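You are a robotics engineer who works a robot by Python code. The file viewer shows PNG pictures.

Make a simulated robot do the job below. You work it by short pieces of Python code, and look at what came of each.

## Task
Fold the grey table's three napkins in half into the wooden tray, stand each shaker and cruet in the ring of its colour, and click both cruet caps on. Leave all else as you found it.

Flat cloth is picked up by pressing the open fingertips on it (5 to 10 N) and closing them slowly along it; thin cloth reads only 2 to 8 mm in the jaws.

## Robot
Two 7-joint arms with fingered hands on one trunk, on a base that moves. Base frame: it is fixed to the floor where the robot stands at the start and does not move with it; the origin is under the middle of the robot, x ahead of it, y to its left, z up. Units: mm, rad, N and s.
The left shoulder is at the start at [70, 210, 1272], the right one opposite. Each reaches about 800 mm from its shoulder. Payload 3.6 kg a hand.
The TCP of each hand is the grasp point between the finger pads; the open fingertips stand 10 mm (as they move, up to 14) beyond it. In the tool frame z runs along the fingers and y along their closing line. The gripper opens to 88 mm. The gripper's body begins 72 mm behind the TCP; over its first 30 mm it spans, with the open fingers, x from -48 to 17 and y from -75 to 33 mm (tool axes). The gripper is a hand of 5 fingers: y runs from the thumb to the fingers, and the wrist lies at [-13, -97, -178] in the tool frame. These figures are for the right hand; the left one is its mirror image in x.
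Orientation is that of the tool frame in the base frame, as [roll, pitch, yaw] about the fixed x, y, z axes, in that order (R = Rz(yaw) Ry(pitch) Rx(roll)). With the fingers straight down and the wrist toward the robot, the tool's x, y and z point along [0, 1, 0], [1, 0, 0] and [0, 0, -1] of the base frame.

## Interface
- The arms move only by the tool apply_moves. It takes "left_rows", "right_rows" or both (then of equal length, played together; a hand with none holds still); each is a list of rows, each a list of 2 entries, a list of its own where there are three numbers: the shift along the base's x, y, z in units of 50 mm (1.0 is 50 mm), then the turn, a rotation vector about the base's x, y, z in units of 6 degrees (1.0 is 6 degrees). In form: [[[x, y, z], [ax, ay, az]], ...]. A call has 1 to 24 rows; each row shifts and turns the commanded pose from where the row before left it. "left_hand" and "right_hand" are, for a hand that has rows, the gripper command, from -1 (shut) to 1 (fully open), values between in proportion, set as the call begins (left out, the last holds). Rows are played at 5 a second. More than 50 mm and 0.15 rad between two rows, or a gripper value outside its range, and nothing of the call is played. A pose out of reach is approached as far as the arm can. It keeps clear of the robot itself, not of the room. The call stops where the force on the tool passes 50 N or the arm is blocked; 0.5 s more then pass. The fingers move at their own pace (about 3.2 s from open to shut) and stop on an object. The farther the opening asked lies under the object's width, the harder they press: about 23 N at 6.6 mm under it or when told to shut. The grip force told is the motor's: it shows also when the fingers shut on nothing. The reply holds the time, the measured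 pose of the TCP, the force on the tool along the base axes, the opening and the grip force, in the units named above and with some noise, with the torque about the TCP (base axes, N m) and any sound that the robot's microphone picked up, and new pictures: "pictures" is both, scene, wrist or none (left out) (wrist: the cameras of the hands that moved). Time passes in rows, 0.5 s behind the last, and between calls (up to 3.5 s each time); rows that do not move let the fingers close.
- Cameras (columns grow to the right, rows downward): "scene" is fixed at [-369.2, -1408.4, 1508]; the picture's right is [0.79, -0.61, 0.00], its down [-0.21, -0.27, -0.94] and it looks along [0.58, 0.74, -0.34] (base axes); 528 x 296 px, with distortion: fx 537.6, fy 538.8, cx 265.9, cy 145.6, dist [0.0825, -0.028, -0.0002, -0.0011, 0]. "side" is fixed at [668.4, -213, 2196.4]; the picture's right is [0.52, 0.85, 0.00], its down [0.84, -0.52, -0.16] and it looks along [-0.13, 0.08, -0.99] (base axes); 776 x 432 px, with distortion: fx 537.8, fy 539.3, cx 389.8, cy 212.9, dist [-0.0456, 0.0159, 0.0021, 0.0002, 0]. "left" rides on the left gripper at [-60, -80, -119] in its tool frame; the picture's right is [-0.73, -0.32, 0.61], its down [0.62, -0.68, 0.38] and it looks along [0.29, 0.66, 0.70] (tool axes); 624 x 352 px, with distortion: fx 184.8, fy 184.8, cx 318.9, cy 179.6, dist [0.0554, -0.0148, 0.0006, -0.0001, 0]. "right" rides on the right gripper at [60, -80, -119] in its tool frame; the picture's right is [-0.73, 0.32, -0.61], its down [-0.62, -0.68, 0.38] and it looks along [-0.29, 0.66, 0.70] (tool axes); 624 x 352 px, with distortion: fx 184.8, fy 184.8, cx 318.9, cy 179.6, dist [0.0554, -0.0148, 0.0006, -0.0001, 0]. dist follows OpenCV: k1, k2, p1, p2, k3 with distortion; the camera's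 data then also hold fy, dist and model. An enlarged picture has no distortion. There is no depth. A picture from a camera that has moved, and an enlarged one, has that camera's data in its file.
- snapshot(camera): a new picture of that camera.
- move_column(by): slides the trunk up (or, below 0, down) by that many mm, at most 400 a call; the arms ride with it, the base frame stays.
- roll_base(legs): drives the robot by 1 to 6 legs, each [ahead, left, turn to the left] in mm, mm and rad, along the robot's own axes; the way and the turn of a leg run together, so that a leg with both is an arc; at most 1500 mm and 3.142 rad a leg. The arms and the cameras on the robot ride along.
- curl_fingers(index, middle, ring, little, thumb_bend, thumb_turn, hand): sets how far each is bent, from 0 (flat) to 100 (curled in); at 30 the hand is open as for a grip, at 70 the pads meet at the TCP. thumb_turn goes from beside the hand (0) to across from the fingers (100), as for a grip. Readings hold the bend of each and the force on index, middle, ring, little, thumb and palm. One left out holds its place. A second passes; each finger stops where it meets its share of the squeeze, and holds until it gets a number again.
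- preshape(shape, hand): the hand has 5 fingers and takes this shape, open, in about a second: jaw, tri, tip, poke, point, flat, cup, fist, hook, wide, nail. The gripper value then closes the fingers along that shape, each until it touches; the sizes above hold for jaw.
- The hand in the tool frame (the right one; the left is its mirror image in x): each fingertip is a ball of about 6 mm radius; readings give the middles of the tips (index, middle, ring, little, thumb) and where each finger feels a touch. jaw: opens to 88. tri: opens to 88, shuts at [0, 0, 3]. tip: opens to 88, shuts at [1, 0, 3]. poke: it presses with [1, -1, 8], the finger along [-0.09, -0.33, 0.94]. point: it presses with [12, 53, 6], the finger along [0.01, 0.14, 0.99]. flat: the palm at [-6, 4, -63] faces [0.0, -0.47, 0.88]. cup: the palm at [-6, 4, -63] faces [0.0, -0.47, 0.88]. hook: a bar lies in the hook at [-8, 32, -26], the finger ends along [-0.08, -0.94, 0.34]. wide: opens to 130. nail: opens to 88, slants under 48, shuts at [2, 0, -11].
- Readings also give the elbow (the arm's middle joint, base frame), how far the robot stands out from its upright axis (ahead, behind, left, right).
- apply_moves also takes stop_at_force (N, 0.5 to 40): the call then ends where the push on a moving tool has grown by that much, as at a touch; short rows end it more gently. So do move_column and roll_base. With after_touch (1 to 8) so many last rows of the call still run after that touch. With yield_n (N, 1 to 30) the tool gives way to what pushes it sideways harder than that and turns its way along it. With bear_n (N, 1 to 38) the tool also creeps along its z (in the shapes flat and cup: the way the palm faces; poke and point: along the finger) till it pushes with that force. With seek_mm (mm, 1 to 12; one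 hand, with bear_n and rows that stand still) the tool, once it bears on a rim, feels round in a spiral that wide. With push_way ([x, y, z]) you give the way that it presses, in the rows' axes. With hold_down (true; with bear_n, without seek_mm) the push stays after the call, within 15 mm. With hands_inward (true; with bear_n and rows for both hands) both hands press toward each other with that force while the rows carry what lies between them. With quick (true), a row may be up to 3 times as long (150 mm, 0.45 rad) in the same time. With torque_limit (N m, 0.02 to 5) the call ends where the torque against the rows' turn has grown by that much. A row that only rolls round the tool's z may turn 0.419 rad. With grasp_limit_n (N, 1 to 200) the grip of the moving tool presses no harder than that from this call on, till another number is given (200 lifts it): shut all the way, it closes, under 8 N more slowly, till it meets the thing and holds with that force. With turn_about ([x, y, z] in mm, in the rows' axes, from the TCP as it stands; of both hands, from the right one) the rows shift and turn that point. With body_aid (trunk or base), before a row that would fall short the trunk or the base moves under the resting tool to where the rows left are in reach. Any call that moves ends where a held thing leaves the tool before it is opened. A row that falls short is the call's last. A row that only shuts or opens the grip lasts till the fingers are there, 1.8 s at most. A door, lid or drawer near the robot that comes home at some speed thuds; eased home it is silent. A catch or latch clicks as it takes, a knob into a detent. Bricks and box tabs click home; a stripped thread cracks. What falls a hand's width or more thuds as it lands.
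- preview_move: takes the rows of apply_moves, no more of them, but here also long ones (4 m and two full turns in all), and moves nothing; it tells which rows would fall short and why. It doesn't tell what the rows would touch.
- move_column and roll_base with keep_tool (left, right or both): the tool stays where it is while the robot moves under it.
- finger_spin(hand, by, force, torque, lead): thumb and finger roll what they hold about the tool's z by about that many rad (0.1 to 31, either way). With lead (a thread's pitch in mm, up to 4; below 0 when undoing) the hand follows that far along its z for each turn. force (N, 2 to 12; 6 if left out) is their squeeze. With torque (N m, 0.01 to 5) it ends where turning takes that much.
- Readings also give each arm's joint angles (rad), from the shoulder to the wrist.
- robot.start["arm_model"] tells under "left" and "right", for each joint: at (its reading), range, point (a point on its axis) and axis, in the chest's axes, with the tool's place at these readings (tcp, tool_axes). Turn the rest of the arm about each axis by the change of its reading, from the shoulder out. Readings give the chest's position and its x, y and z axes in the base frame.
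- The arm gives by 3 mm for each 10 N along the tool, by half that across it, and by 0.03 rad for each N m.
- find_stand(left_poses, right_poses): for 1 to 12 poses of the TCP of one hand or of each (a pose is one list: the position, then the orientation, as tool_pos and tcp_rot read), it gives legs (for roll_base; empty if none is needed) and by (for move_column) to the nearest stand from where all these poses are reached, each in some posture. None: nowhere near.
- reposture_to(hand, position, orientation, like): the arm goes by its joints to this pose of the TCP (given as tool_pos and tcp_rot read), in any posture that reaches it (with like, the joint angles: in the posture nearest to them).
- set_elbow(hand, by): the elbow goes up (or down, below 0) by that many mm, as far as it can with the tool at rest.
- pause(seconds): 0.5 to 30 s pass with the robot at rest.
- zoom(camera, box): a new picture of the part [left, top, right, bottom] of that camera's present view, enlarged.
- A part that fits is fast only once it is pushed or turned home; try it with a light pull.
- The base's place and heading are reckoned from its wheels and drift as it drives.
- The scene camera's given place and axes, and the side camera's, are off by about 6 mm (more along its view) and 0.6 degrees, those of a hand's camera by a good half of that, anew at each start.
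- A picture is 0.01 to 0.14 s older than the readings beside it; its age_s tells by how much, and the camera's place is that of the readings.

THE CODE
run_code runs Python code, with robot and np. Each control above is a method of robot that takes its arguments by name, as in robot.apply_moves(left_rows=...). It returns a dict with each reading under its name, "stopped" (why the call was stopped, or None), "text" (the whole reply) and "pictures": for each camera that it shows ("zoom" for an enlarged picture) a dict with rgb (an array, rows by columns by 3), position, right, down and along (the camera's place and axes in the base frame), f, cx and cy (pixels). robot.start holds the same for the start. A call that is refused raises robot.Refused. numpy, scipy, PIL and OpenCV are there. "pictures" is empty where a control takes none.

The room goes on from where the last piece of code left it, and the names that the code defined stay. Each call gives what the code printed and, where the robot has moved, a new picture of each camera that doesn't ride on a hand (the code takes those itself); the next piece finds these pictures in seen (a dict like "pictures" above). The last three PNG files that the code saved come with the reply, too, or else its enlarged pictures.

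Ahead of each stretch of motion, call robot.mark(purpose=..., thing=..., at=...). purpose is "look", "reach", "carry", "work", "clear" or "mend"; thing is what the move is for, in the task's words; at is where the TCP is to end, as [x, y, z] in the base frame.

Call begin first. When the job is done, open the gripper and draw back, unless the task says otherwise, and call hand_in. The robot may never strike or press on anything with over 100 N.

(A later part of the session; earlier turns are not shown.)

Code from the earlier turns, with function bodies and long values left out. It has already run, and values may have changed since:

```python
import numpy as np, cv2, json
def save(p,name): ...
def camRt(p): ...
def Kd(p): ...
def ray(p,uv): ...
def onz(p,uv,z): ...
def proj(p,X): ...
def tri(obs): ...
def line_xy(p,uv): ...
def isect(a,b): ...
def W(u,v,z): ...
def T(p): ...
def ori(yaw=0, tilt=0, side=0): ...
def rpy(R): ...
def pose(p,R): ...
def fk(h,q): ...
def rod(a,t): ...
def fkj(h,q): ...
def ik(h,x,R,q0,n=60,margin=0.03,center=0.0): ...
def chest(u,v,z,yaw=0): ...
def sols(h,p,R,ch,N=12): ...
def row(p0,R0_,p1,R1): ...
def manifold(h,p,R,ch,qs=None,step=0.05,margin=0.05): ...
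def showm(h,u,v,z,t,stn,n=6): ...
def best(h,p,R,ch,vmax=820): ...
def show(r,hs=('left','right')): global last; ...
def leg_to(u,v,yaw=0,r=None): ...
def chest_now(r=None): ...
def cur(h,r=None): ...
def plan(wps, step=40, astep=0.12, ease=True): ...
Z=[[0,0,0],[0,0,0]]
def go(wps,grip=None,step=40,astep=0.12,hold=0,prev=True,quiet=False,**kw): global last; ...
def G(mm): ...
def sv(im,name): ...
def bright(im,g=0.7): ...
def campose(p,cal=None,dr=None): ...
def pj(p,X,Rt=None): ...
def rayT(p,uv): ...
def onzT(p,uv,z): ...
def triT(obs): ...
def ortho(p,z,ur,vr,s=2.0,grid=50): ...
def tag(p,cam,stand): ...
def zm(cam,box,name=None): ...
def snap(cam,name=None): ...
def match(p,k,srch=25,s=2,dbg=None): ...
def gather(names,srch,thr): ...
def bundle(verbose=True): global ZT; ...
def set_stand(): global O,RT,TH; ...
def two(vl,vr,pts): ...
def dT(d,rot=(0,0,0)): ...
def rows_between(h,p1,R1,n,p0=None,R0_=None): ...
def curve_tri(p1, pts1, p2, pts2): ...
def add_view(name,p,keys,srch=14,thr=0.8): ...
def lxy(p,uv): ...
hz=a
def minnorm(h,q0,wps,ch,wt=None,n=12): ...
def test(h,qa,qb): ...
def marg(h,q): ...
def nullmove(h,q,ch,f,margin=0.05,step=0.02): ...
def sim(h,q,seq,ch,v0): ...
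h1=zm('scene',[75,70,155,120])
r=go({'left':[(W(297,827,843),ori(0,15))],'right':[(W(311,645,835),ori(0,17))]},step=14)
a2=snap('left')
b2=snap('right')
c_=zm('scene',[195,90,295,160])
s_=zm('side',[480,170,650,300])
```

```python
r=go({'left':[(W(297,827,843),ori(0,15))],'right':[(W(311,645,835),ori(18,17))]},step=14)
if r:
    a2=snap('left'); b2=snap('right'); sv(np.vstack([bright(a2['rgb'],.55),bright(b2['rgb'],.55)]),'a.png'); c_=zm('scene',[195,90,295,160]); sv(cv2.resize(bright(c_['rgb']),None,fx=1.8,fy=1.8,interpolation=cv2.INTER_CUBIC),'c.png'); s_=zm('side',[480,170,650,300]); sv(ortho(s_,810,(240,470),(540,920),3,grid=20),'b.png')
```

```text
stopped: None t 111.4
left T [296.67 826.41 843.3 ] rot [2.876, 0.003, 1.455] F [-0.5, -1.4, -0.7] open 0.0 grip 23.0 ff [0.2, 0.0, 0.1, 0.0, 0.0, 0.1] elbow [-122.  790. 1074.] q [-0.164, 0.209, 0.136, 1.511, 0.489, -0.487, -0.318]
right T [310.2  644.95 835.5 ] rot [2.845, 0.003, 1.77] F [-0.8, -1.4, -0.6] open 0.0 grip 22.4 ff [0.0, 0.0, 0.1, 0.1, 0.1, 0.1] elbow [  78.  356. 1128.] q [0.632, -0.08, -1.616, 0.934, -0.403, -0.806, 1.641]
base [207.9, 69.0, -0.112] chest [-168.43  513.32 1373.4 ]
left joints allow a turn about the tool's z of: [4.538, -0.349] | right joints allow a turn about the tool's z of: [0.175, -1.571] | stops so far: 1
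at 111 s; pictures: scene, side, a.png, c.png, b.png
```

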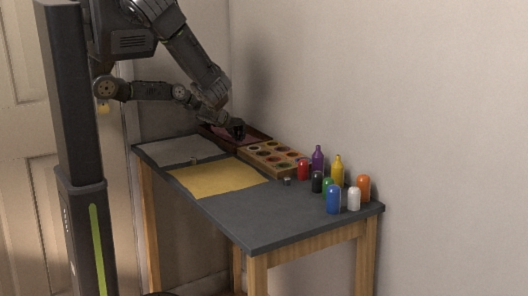

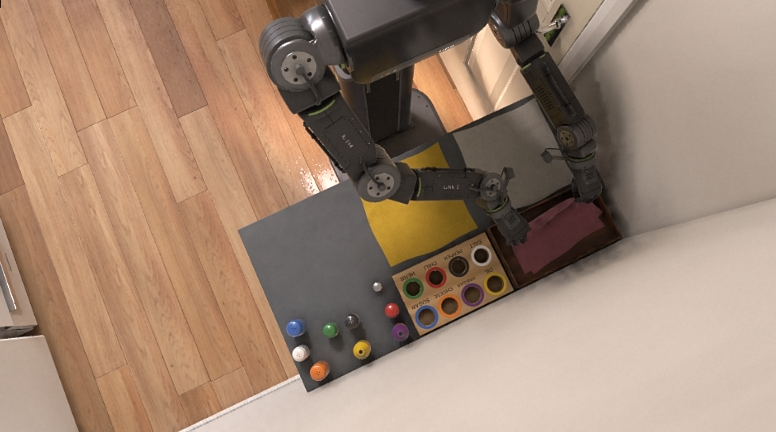

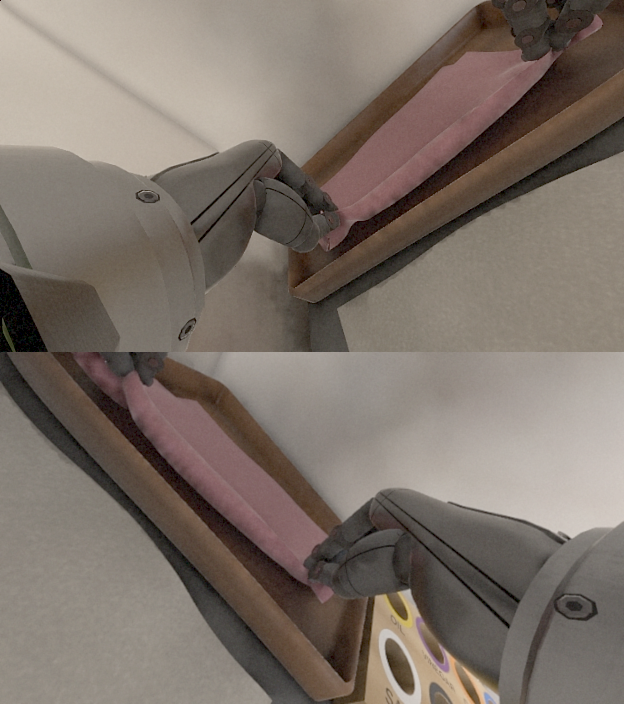

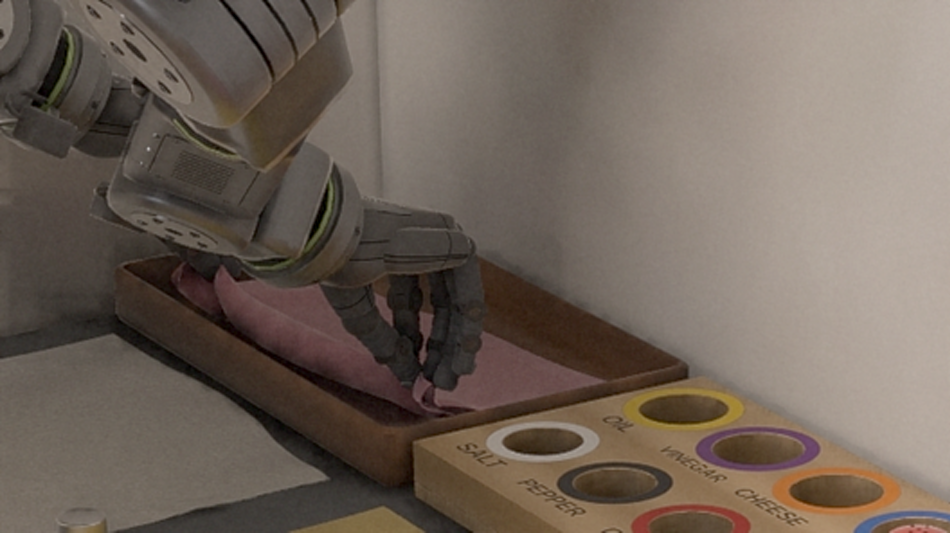

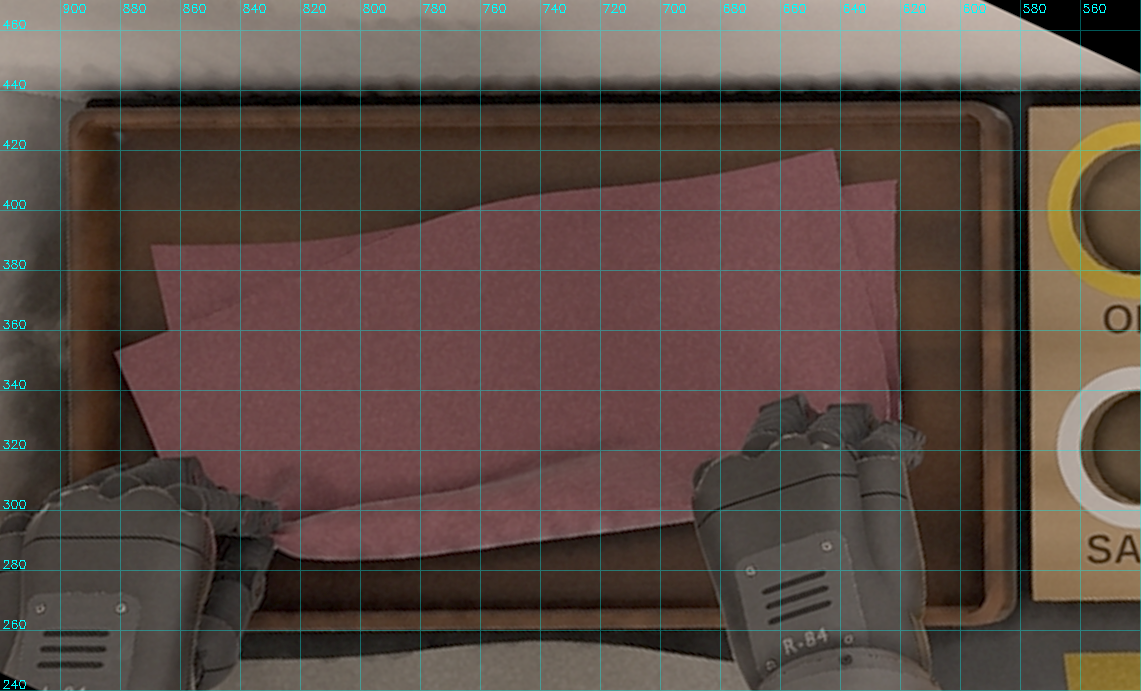

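```python
r=go({'left':[(W(300,821,830),ori(0,12)),(W(315,814,826),ori(0,10))],'right':[(W(311,639,829),ori(18,15)),(W(313,632,826),ori(18,13))]},step=7,quiet=True)
s_=zm('side',[480,170,650,300]); sv(ortho(s_,810,(240,470),(540,920),3,grid=20),'a.png')
robot.mark(purpose='clear',thing='pink napkin',at=list(W(315,814,860)))
r=robot.apply_moves(left_rows=[Z]*2,right_rows=[Z]*2,left_hand=G(26),right_hand=G(26)); last=r; print(r['stopped'])
r=go({'left':[(W(315,814,855),ori(0,10))],'right':[(W(305,630,865),ori(18,13))]},step=14)
c_=zm('scene',[195,90,295,160]); sv(cv2.resize(bright(c_['rgb']),None,fx=1.8,fy=1.8,interpolation=cv2.INTER_CUBIC),'c.png'); s_=zm('side',[480,170,650,300]); sv(ortho(s_,810,(240,470),(540,920),3,grid=20),'b.png')
```

```text
None
stopped: None t 115.9
left T [315.52 813.42 855.5 ] rot [2.969, -0.002, 1.454] F [-0.5, -0.9, -1.0] open 26.6 grip 0.1 ff [0.0, 0.0, 0.0, 0.1, 0.0, 0.1] elbow [ -97.  793. 1074.] q [-0.084, 0.227, 0.079, 1.532, 0.335, -0.651, -0.143]
right T [304.53 629.79 864.6 ] rot [2.915, -0.002, 1.768] F [-0.7, -1.0, -0.7] open 27.1 grip 0.1 ff [0.1, 0.1, 0.0, 0.0, 0.0, 0.0] elbow [  91.  321. 1133.] q [0.675, 0.033, -1.585, 1.183, -0.218, -0.92, 1.473]
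base [207.9, 69.0, -0.112] chest [-168.11  513.15 1373.3 ]
left joints allow a turn about the tool's z of: [3.316, -0.524] | right joints allow a turn about the tool's z of: [0.524, -1.92] | stops so far: 1
at 116 s; pictures: scene, side, a.png, c.png, b.png
```

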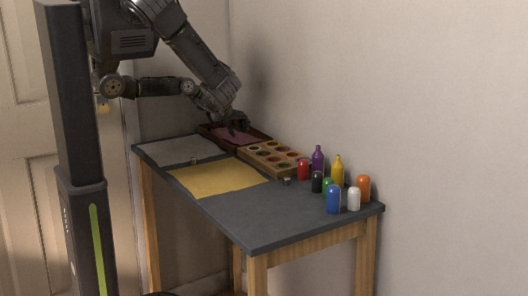

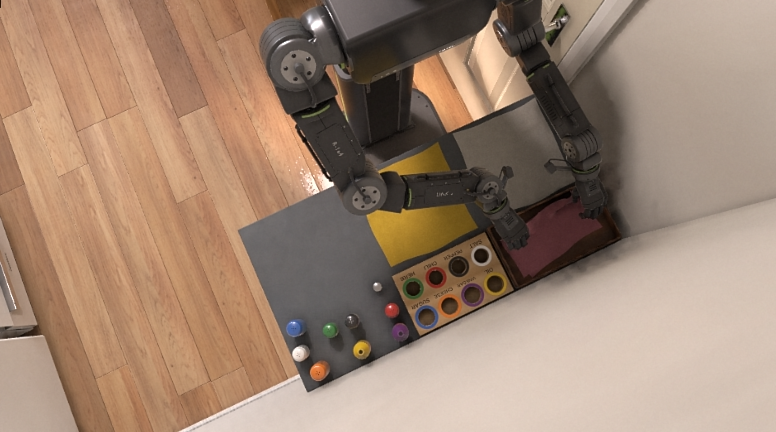

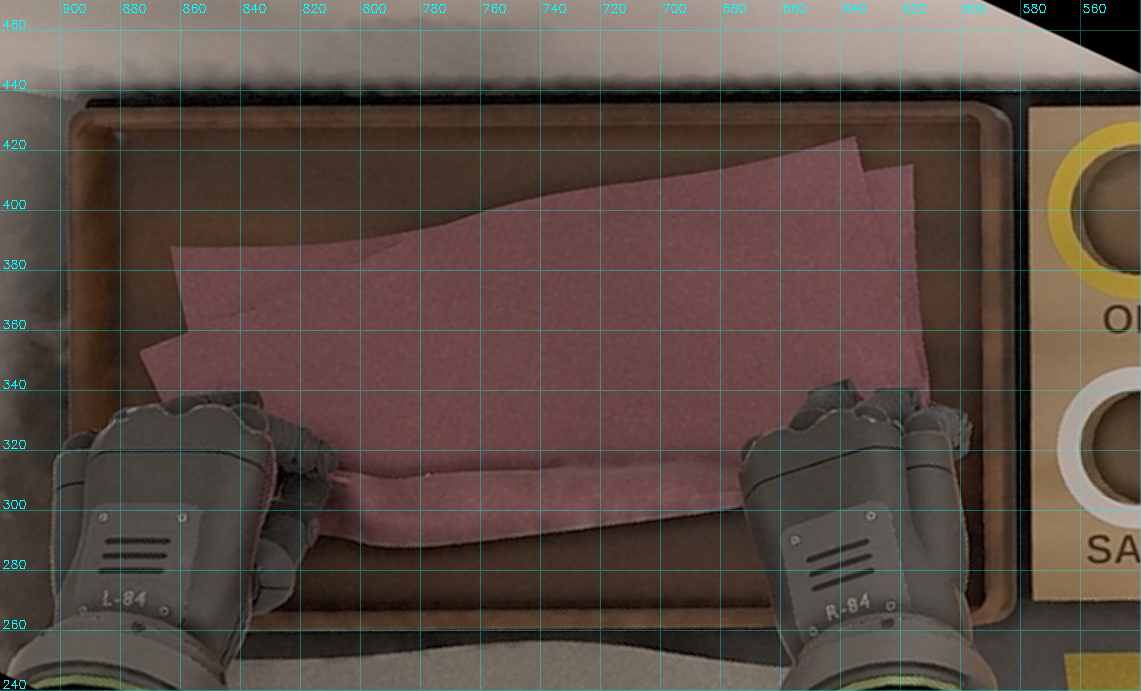

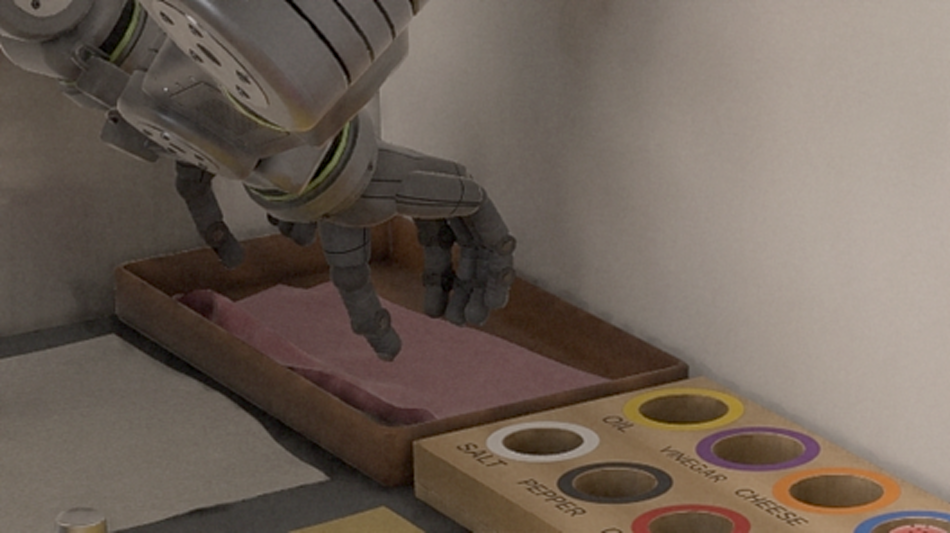

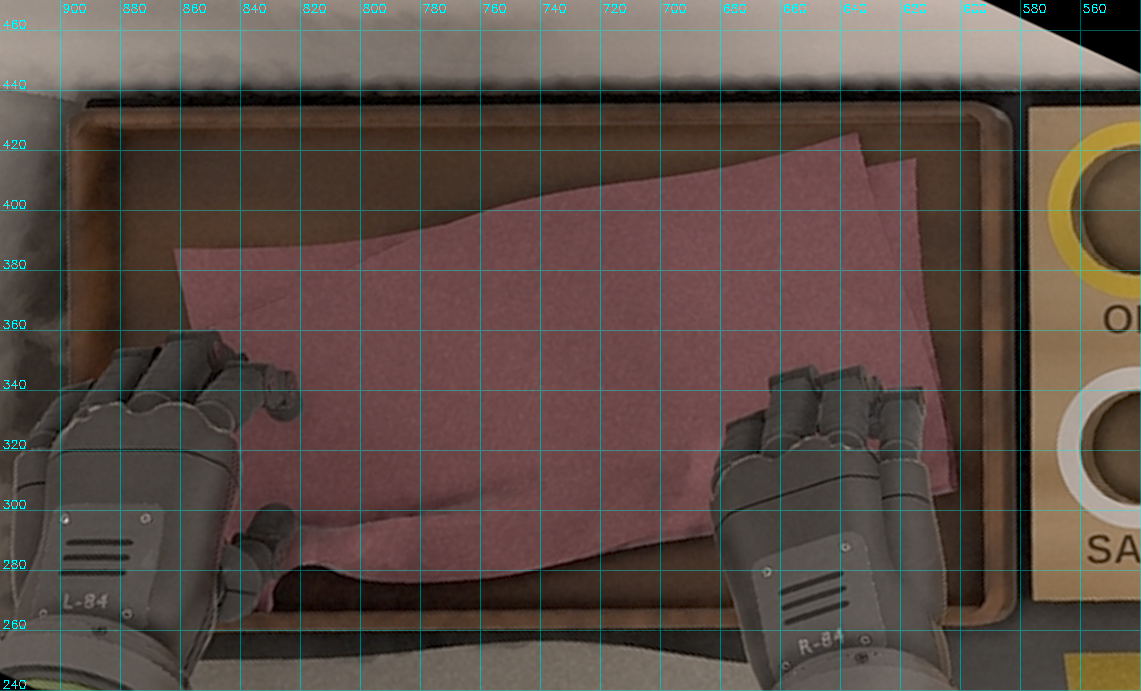

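```python
robot.mark(purpose='work',thing='pink napkin',at=list(W(378,814,820)))
r=robot.move_column(by=20); last=r
r=go({'left':[(W(340,826,845),ori(0,5)),(W(340,826,823),ori(0,3))]},grip=G(8),step=[14,8])
r=robot.apply_moves(left_rows=[Z]*5,bear_n=4); show(r,['left'])
r=robot.apply_moves(left_rows=[dT([36/7,-9/7,0])]*7,bear_n=4); show(r,['left'])
c_=zm('scene',[195,90,295,160]); sv(cv2.resize(bright(c_['rgb']),None,fx=1.8,fy=1.8,interpolation=cv2.INTER_CUBIC),'c.png'); s_=zm('side',[480,170,650,300]); sv(ortho(s_,810,(240,470),(540,920),3,grid=20),'b.png'); b2=snap('right'); a2=snap('left'); sv(np.vstack([bright(a2['rgb'],.55),bright(b2['rgb'],.55)]),'a.png')
```

```text
stopped: None t 118.6
left T [340.12 826.88 823.2 ] rot [3.087, 0.003, 1.454] F [-0.5, -0.5, 0.2] open 8.6 grip 0.0 ff [0.1, 0.0, 0.0, 0.0, 0.0, 0.0] elbow [ -39.  800. 1102.] q [0.112, 0.255, 0.014, 1.171, 0.396, -0.606, -0.201]
base [207.9, 69.0, -0.112] chest [-167.62  513.31 1393.3 ]
left joints allow a turn about the tool's z of: [1.222, -0.698] | stops so far: 1
stopped: None t 120.0
left T [340.5  827.02 816.7 ] rot [3.087, 0.002, 1.454] F [-0.3, -0.4, 0.3] open 8.6 grip 0.2 ff [0.0, 0.0, 0.0, 0.0, 0.0, 0.0] elbow [ -35.  800. 1102.] q [0.124, 0.253, 0.007, 1.134, 0.405, -0.579, -0.211]
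base [207.9, 69.0, -0.112] chest [-167.71  513.2  1393.3 ]
left joints allow a turn about the tool's z of: [1.047, -0.698] | stops so far: 1
stopped: None t 122.0
left T [376.6  817.16 816.6 ] rot [3.087, 0.002, 1.452] F [-0.7, -0.3, 0.2] open 9.0 grip 0.1 ff [0.0, 0.1, 0.0, 0.1, 0.0, 0.1] elbow [   5.  790. 1112.] q [0.264, 0.225, -0.019, 0.965, 0.389, -0.546, -0.223]
base [207.9, 69.0, -0.112] chest [-167.6   513.11 1393.2 ]
left joints allow a turn about the tool's z of: [0.698, -1.396] | stops so far: 1
at 122 s; pictures: scene, side, c.png, b.png, a.png
```

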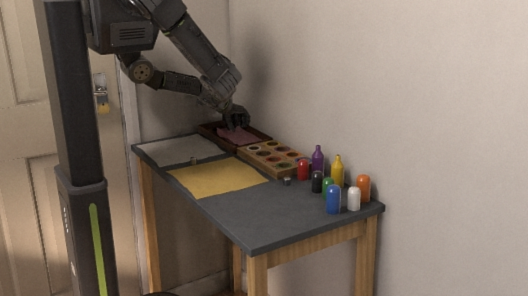

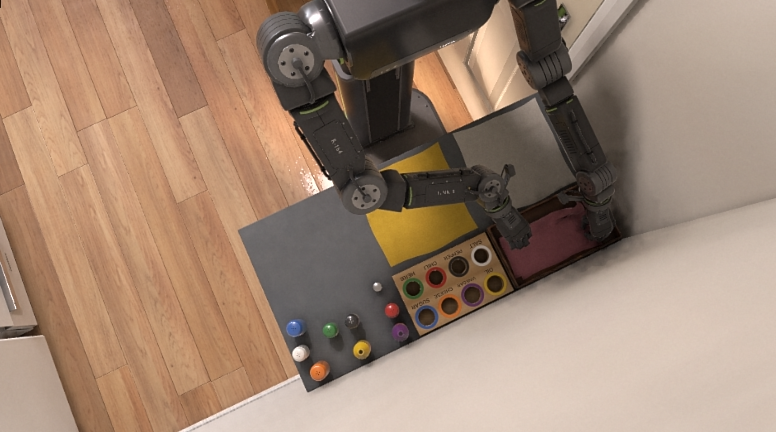

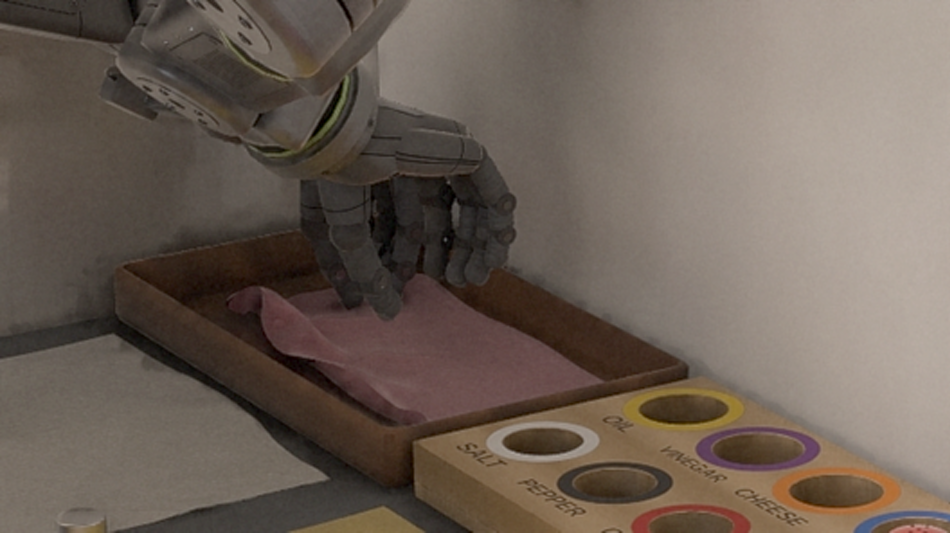

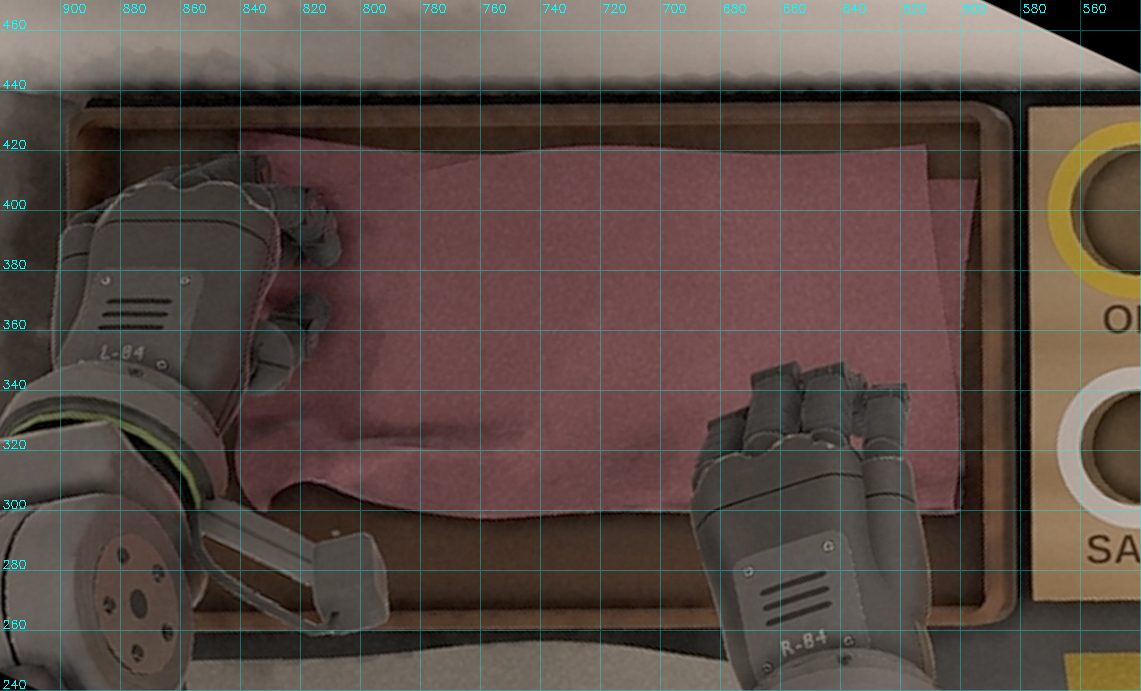

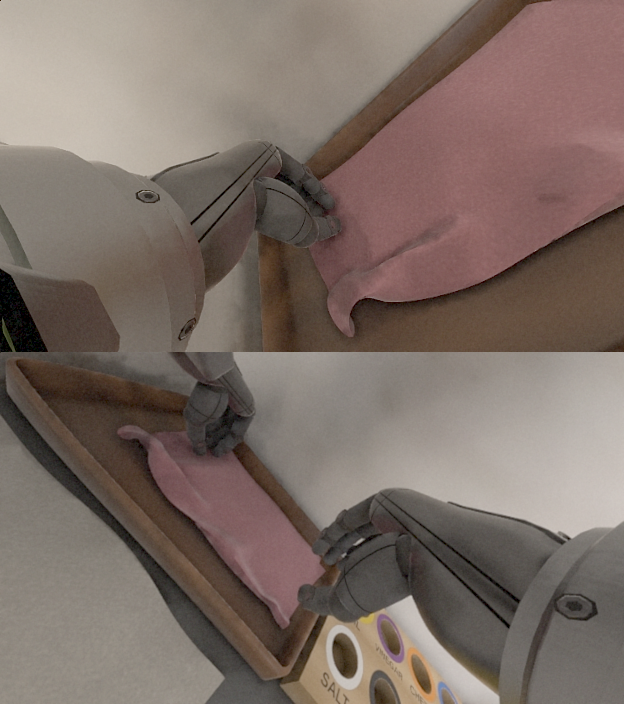

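```python
robot.mark(purpose='clear',thing='pink napkin',at=list(W(330,812,875)))
r=go({'left':[(W(372,816,840),ori(0,6)),(W(320,812,880),ori(0,12))]},grip=G(40),step=[12,25])
c_=zm('scene',[195,105,285,160]); sv(cv2.resize(bright(c_['rgb'],.55),None,fx=1.8,fy=1.8,interpolation=cv2.INTER_CUBIC),'c.png'); s_=zm('side',[480,170,650,300]); sv(ortho(s_,810,(240,470),(540,920),3,grid=20),'b.png'); b2=zm('right',[90,30,270,150]); a2=zm('left',[290,170,470,320]); sv(np.vstack([bright(a2['rgb'],.55),bright(b2['rgb'],.55)]),'a.png')
```

```text
stopped: None t 123.8
left T [320.11 812.05 880.3 ] rot [2.934, 0.0, 1.454] F [-0.3, -1.0, -0.8] open 39.8 grip 0.1 ff [0.0, 0.1, 0.0, 0.0, 0.0, 0.0] elbow [ -98.  795. 1094.] q [-0.089, 0.234, 0.068, 1.538, 0.337, -0.614, -0.131]
base [207.9, 69.0, -0.112] chest [-168.01  513.17 1393.3 ]
left joints allow a turn about the tool's z of: [3.491, -0.524] | stops so far: 1
at 124 s; pictures: scene, side, c.png, b.png, a.png
```

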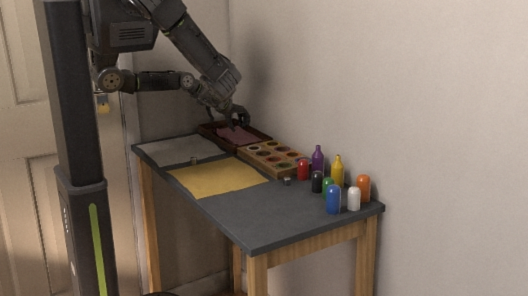

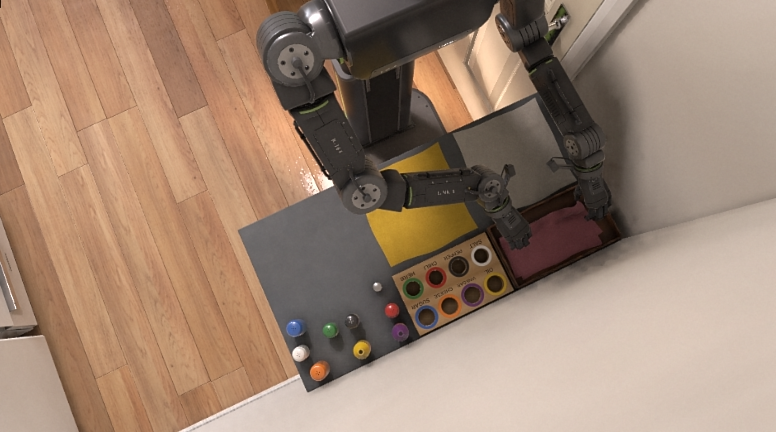

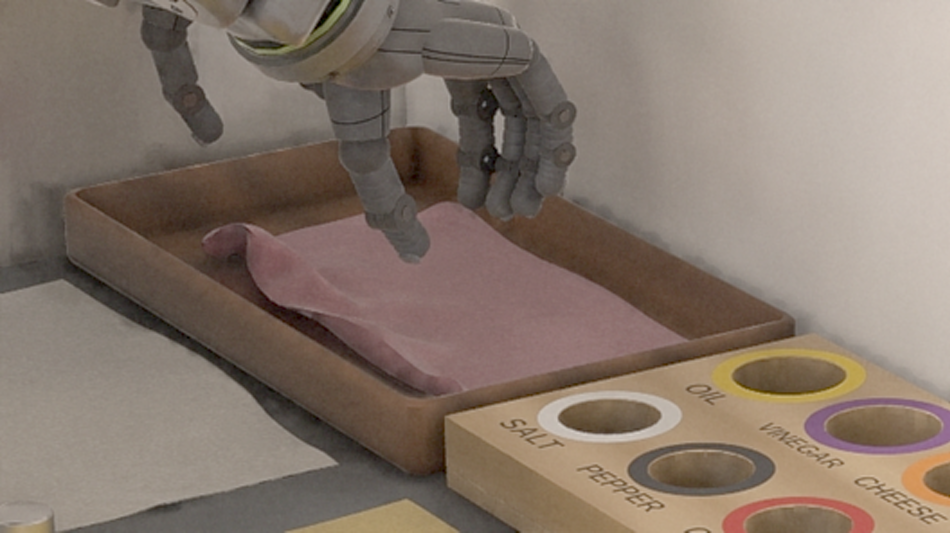

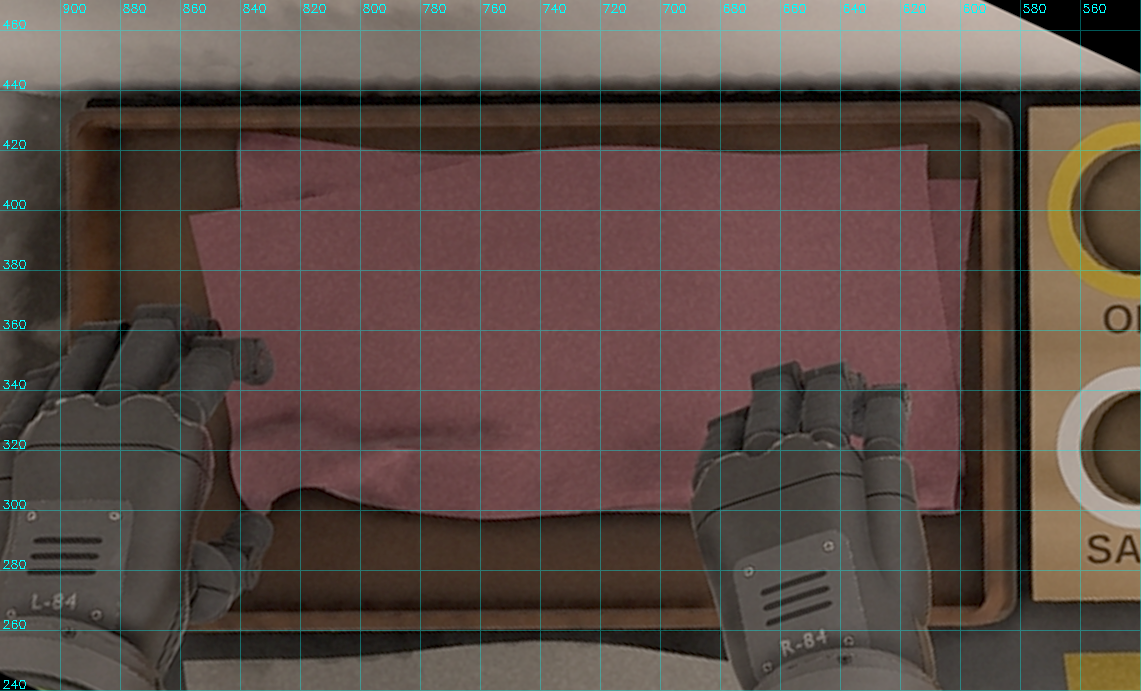

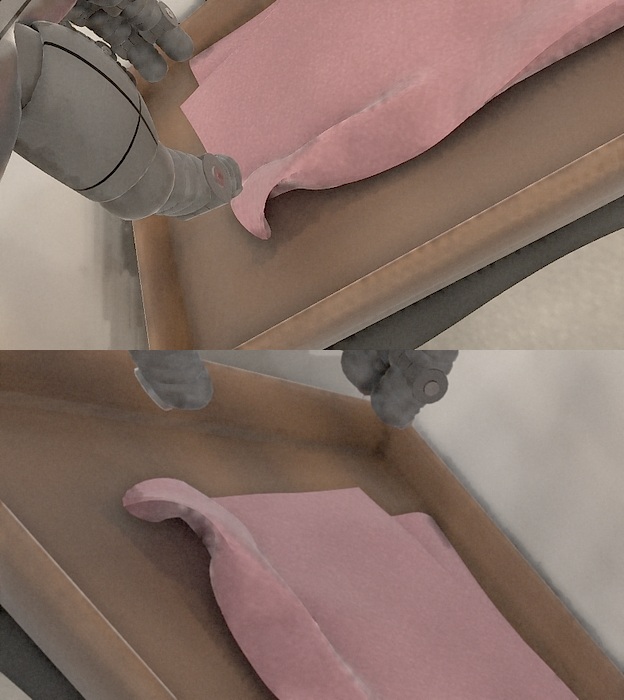

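```python
robot.mark(purpose='work',thing='pink napkin',at=list(W(390,815,817)))
r=go({'left':[(W(362,827,845),ori(0,10)),(W(364,827,819),ori(0,8))]},grip=G(6),step=[14,10],quiet=True)
r=robot.apply_moves(left_rows=[Z]*3,bear_n=3); show(r,['left'])
r=robot.apply_moves(left_rows=[dT([22/6,-10/6,0])]*6,bear_n=3); show(r,['left'])
c_=zm('scene',[195,105,285,160]); sv(cv2.resize(bright(c_['rgb'],.55),None,fx=1.8,fy=1.8,interpolation=cv2.INTER_CUBIC),'c.png'); s_=zm('side',[480,170,650,300]); sv(ortho(s_,810,(240,470),(540,920),3,grid=20),'b.png'); b2=zm('right',[90,30,270,150]); a2=zm('left',[270,130,470,350]); sv(np.vstack([bright(a2['rgb'],.55),bright(b2['rgb'],.55)]),'a.png')
```

```text
stopped: None t 126.8
left T [364.37 827.   817.7 ] rot [3.0, 0.003, 1.453] F [-1.4, -0.5, 3.7] open 5.3 grip 0.2 ff [0.0, 0.1, 0.0, 0.0, 0.0, 0.0] elbow [ -20.  803. 1108.] q [0.18, 0.272, -0.049, 1.031, 0.476, -0.44, -0.239]
base [207.9, 69.0, -0.112] chest [-168.57  512.8  1393.4 ]
left joints allow a turn about the tool's z of: [0.873, -0.524] | stops so far: 1
stopped: None t 128.7
left T [385.55 817.2  817.9 ] rot [3.0, 0.003, 1.453] F [-0.9, -0.5, -0.1] open 6.4 grip 0.0 ff [0.1, 0.0, 0.0, 0.0, 0.0, 0.0] elbow [   2.  795. 1113.] q [0.258, 0.244, -0.061, 0.941, 0.454, -0.424, -0.241]
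base [207.9, 69.0, -0.112] chest [-167.61  513.21 1393.2 ]
left joints allow a turn about the tool's z of: [0.175, -0.698] | stops so far: 1
at 129 s; pictures: scene, side, c.png, b.png, a.png
```

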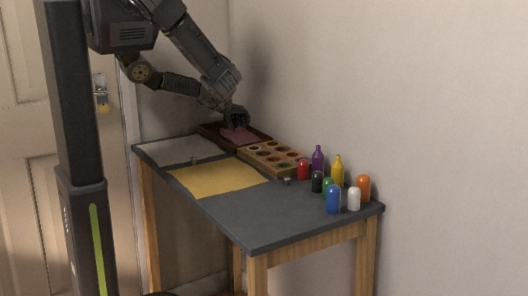

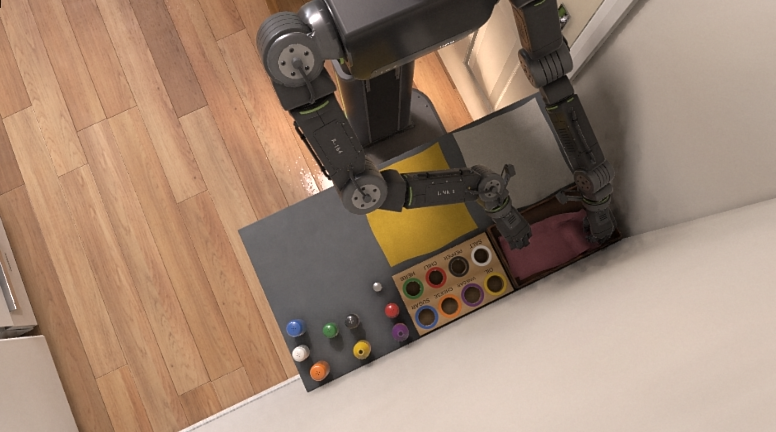

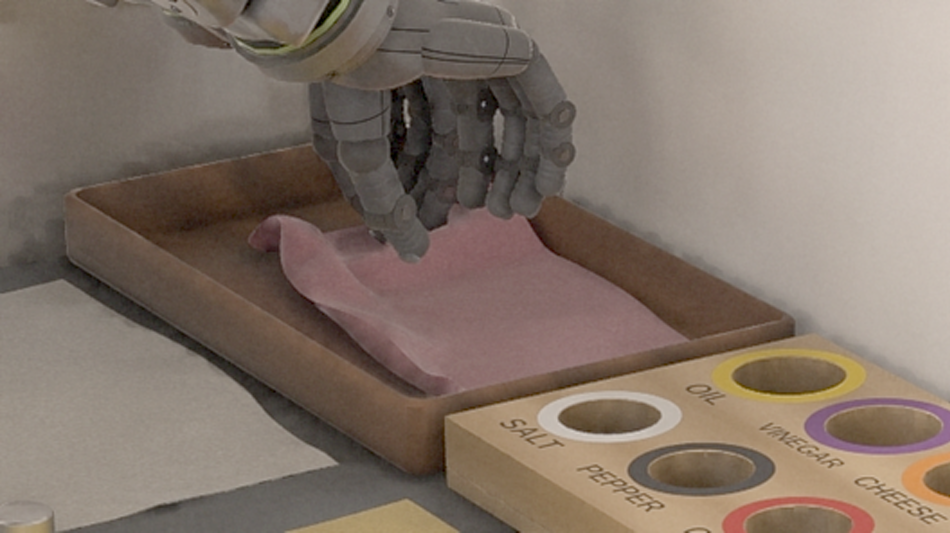

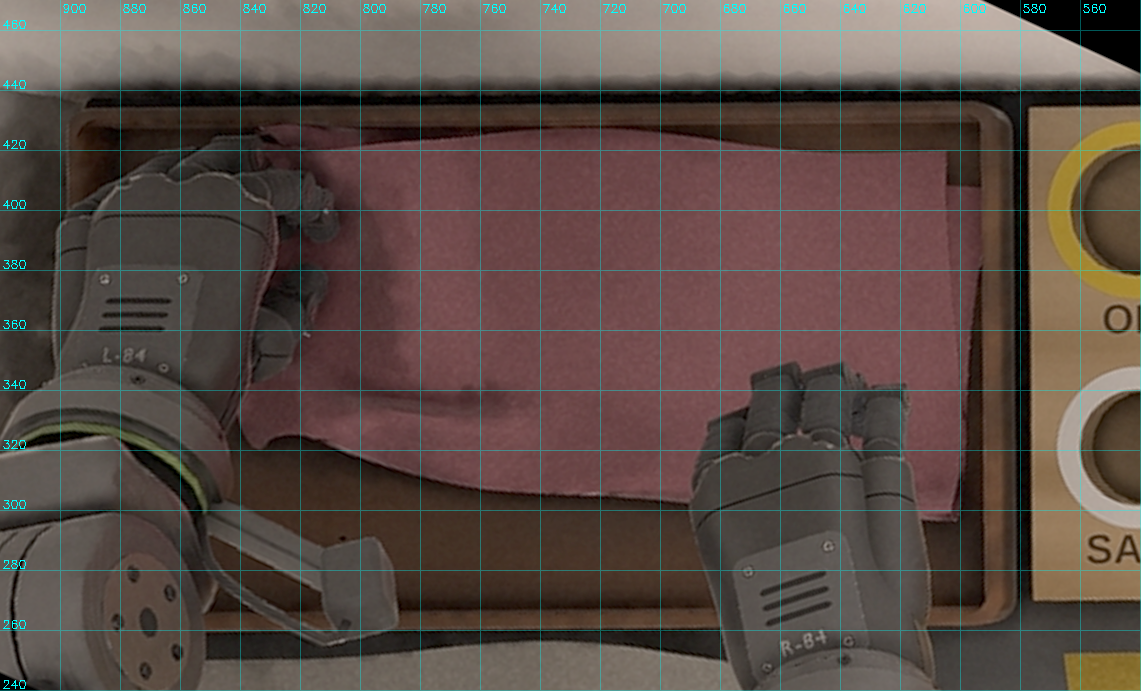

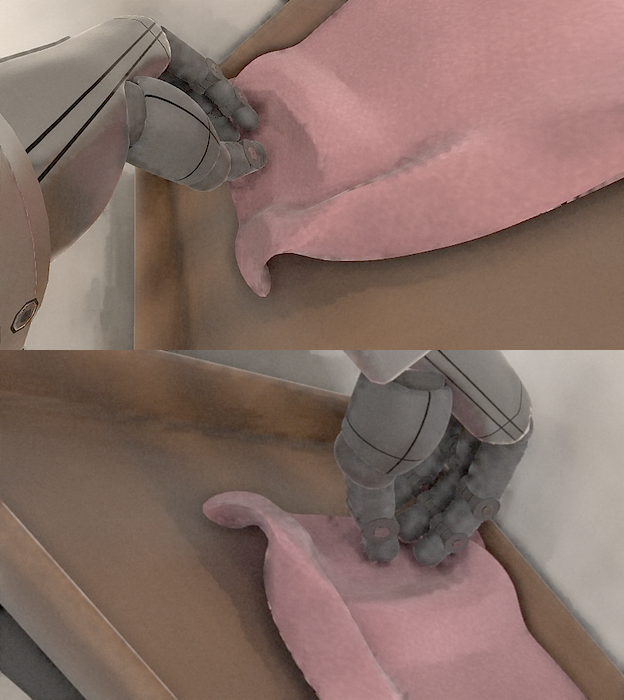

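```python
robot.mark(purpose='clear',thing='pink napkin',at=list(W(310,812,885)))
r=go({'left':[(W(384,817,845),ori(0,9)),(W(305,812,885),ori(0,12))]},step=[12,25])
c_=zm('scene',[195,105,285,160]); sv(cv2.resize(bright(c_['rgb'],.55),None,fx=1.8,fy=1.8,interpolation=cv2.INTER_CUBIC),'c.png'); s_=zm('side',[480,170,650,300]); sv(ortho(s_,810,(240,470),(540,920),3,grid=20),'b.png'); b2=zm('right',[110,40,270,150]); a2=zm('left',[290,150,450,290]); sv(np.vstack([bright(a2['rgb'],.55),bright(b2['rgb'],.55)]),'a.png')
```

```text
stopped: None t 130.5
left T [305.   812.09 884.7 ] rot [2.932, 0.0, 1.454] F [-0.3, -1.2, -0.6] open 5.5 grip 0.1 ff [0.1, 0.0, 0.0, 0.1, 0.0, 0.0] elbow [-115.  799. 1095.] q [-0.143, 0.25, 0.066, 1.602, 0.332, -0.62, -0.099]
base [207.9, 69.0, -0.112] chest [-168.4   513.12 1393.3 ]
left joints allow a turn about the tool's z of: [3.665, -0.524] | stops so far: 1
at 131 s; pictures: scene, side, c.png, b.png, a.png
```

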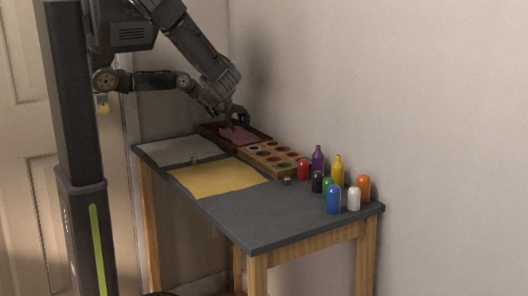

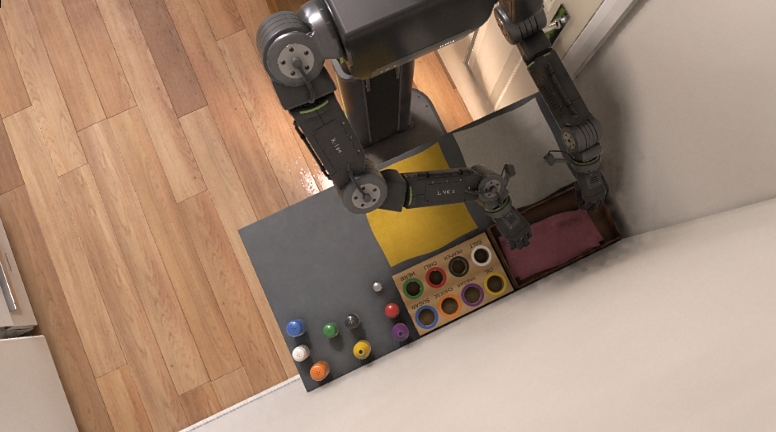

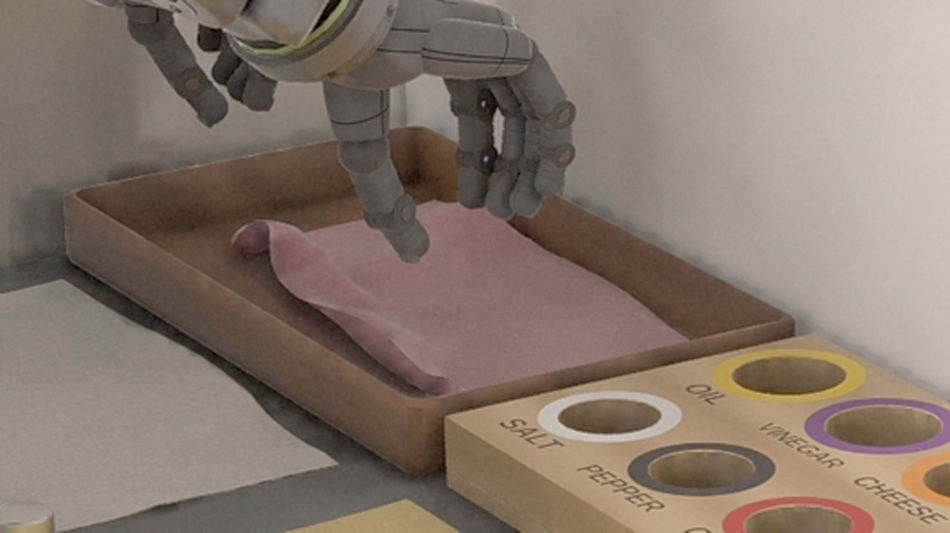

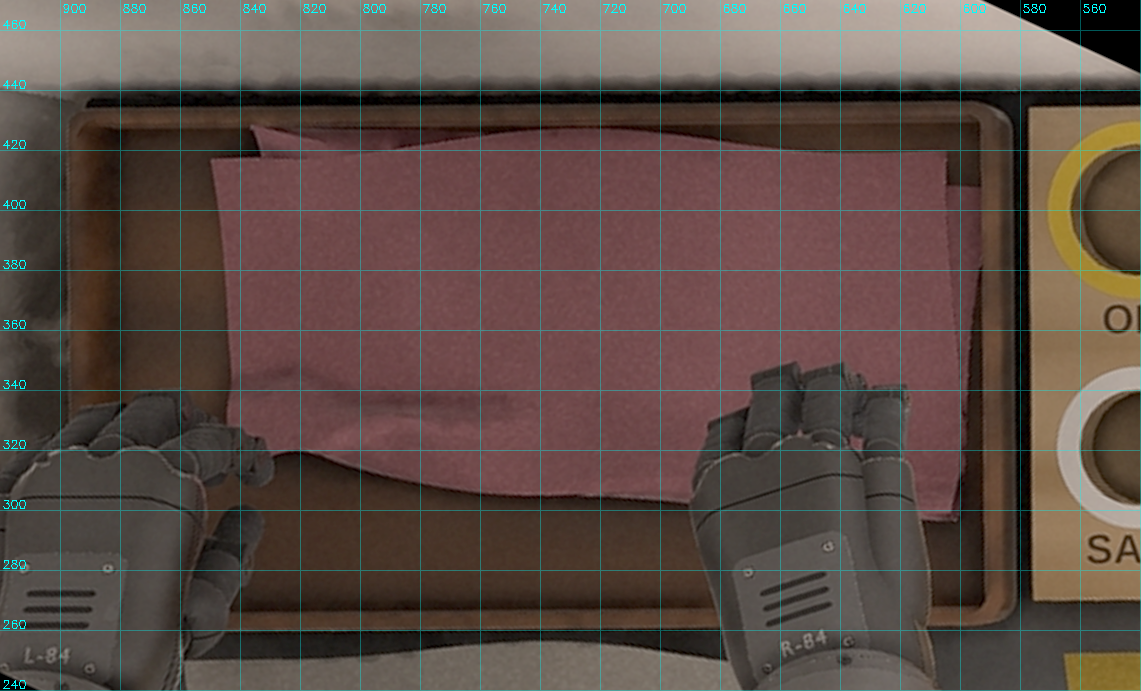

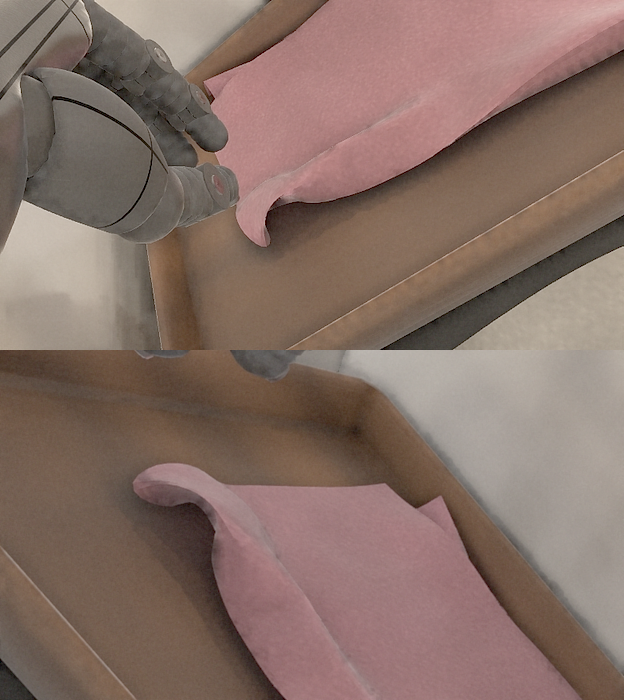

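```python
robot.mark(purpose='work',thing='pink napkin',at=list(W(322,815,820)))
r=go({'left':[(W(328,815,850),ori(0,6)),(W(321,815,821),ori(0,3))]},step=[18,8],quiet=True)
r=robot.apply_moves(left_rows=[Z]*3,bear_n=5); show(r,['left'])
b2=zm('right',[110,40,270,150])
robot.mark(purpose='clear',thing='pink napkin',at=list(W(290,812,890)))
r=go({'left':[(W(320,815,850),ori(0,6)),(W(290,812,890),ori(0,12))]},step=[15,25])
c_=zm('scene',[195,105,285,160]); sv(cv2.resize(bright(c_['rgb'],.55),None,fx=1.8,fy=1.8,interpolation=cv2.INTER_CUBIC),'c.png'); s_=zm('side',[480,170,650,300]); sv(ortho(s_,810,(240,470),(540,920),3,grid=20),'b.png'); a2=zm('right',[110,40,270,150]); sv(np.vstack([bright(b2['rgb'],.55),bright(a2['rgb'],.55)]),'a.png')
```

```text
stopped: None t 133.5
left T [321.79 814.86 816.1 ] rot [3.086, -0.002, 1.452] F [-0.5, -0.5, 0.5] open 5.5 grip 0.0 ff [0.0, 0.0, 0.1, 0.0, 0.4, 0.0] elbow [ -57.  797. 1098.] q [0.049, 0.246, -0.005, 1.23, 0.349, -0.588, -0.141]
base [207.9, 69.0, -0.112] chest [-167.8   513.09 1393.3 ]
left joints allow a turn about the tool's z of: [1.396, -0.524] | stops so far: 1
stopped: None t 135.4
left T [289.84 811.72 889.6 ] rot [2.937, 0.0, 1.454] F [-0.2, -0.7, -0.9] open 6.4 grip 0.1 ff [0.1, 0.0, 0.0, 0.1, 0.0, 0.1] elbow [-130.  803. 1097.] q [-0.195, 0.257, 0.072, 1.669, 0.326, -0.637, -0.08]
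base [207.9, 69.0, -0.112] chest [-168.11  513.15 1393.3 ]
left joints allow a turn about the tool's z of: [4.189, -0.524] | stops so far: 1
at 135 s; pictures: scene, side, c.png, b.png, a.png
```

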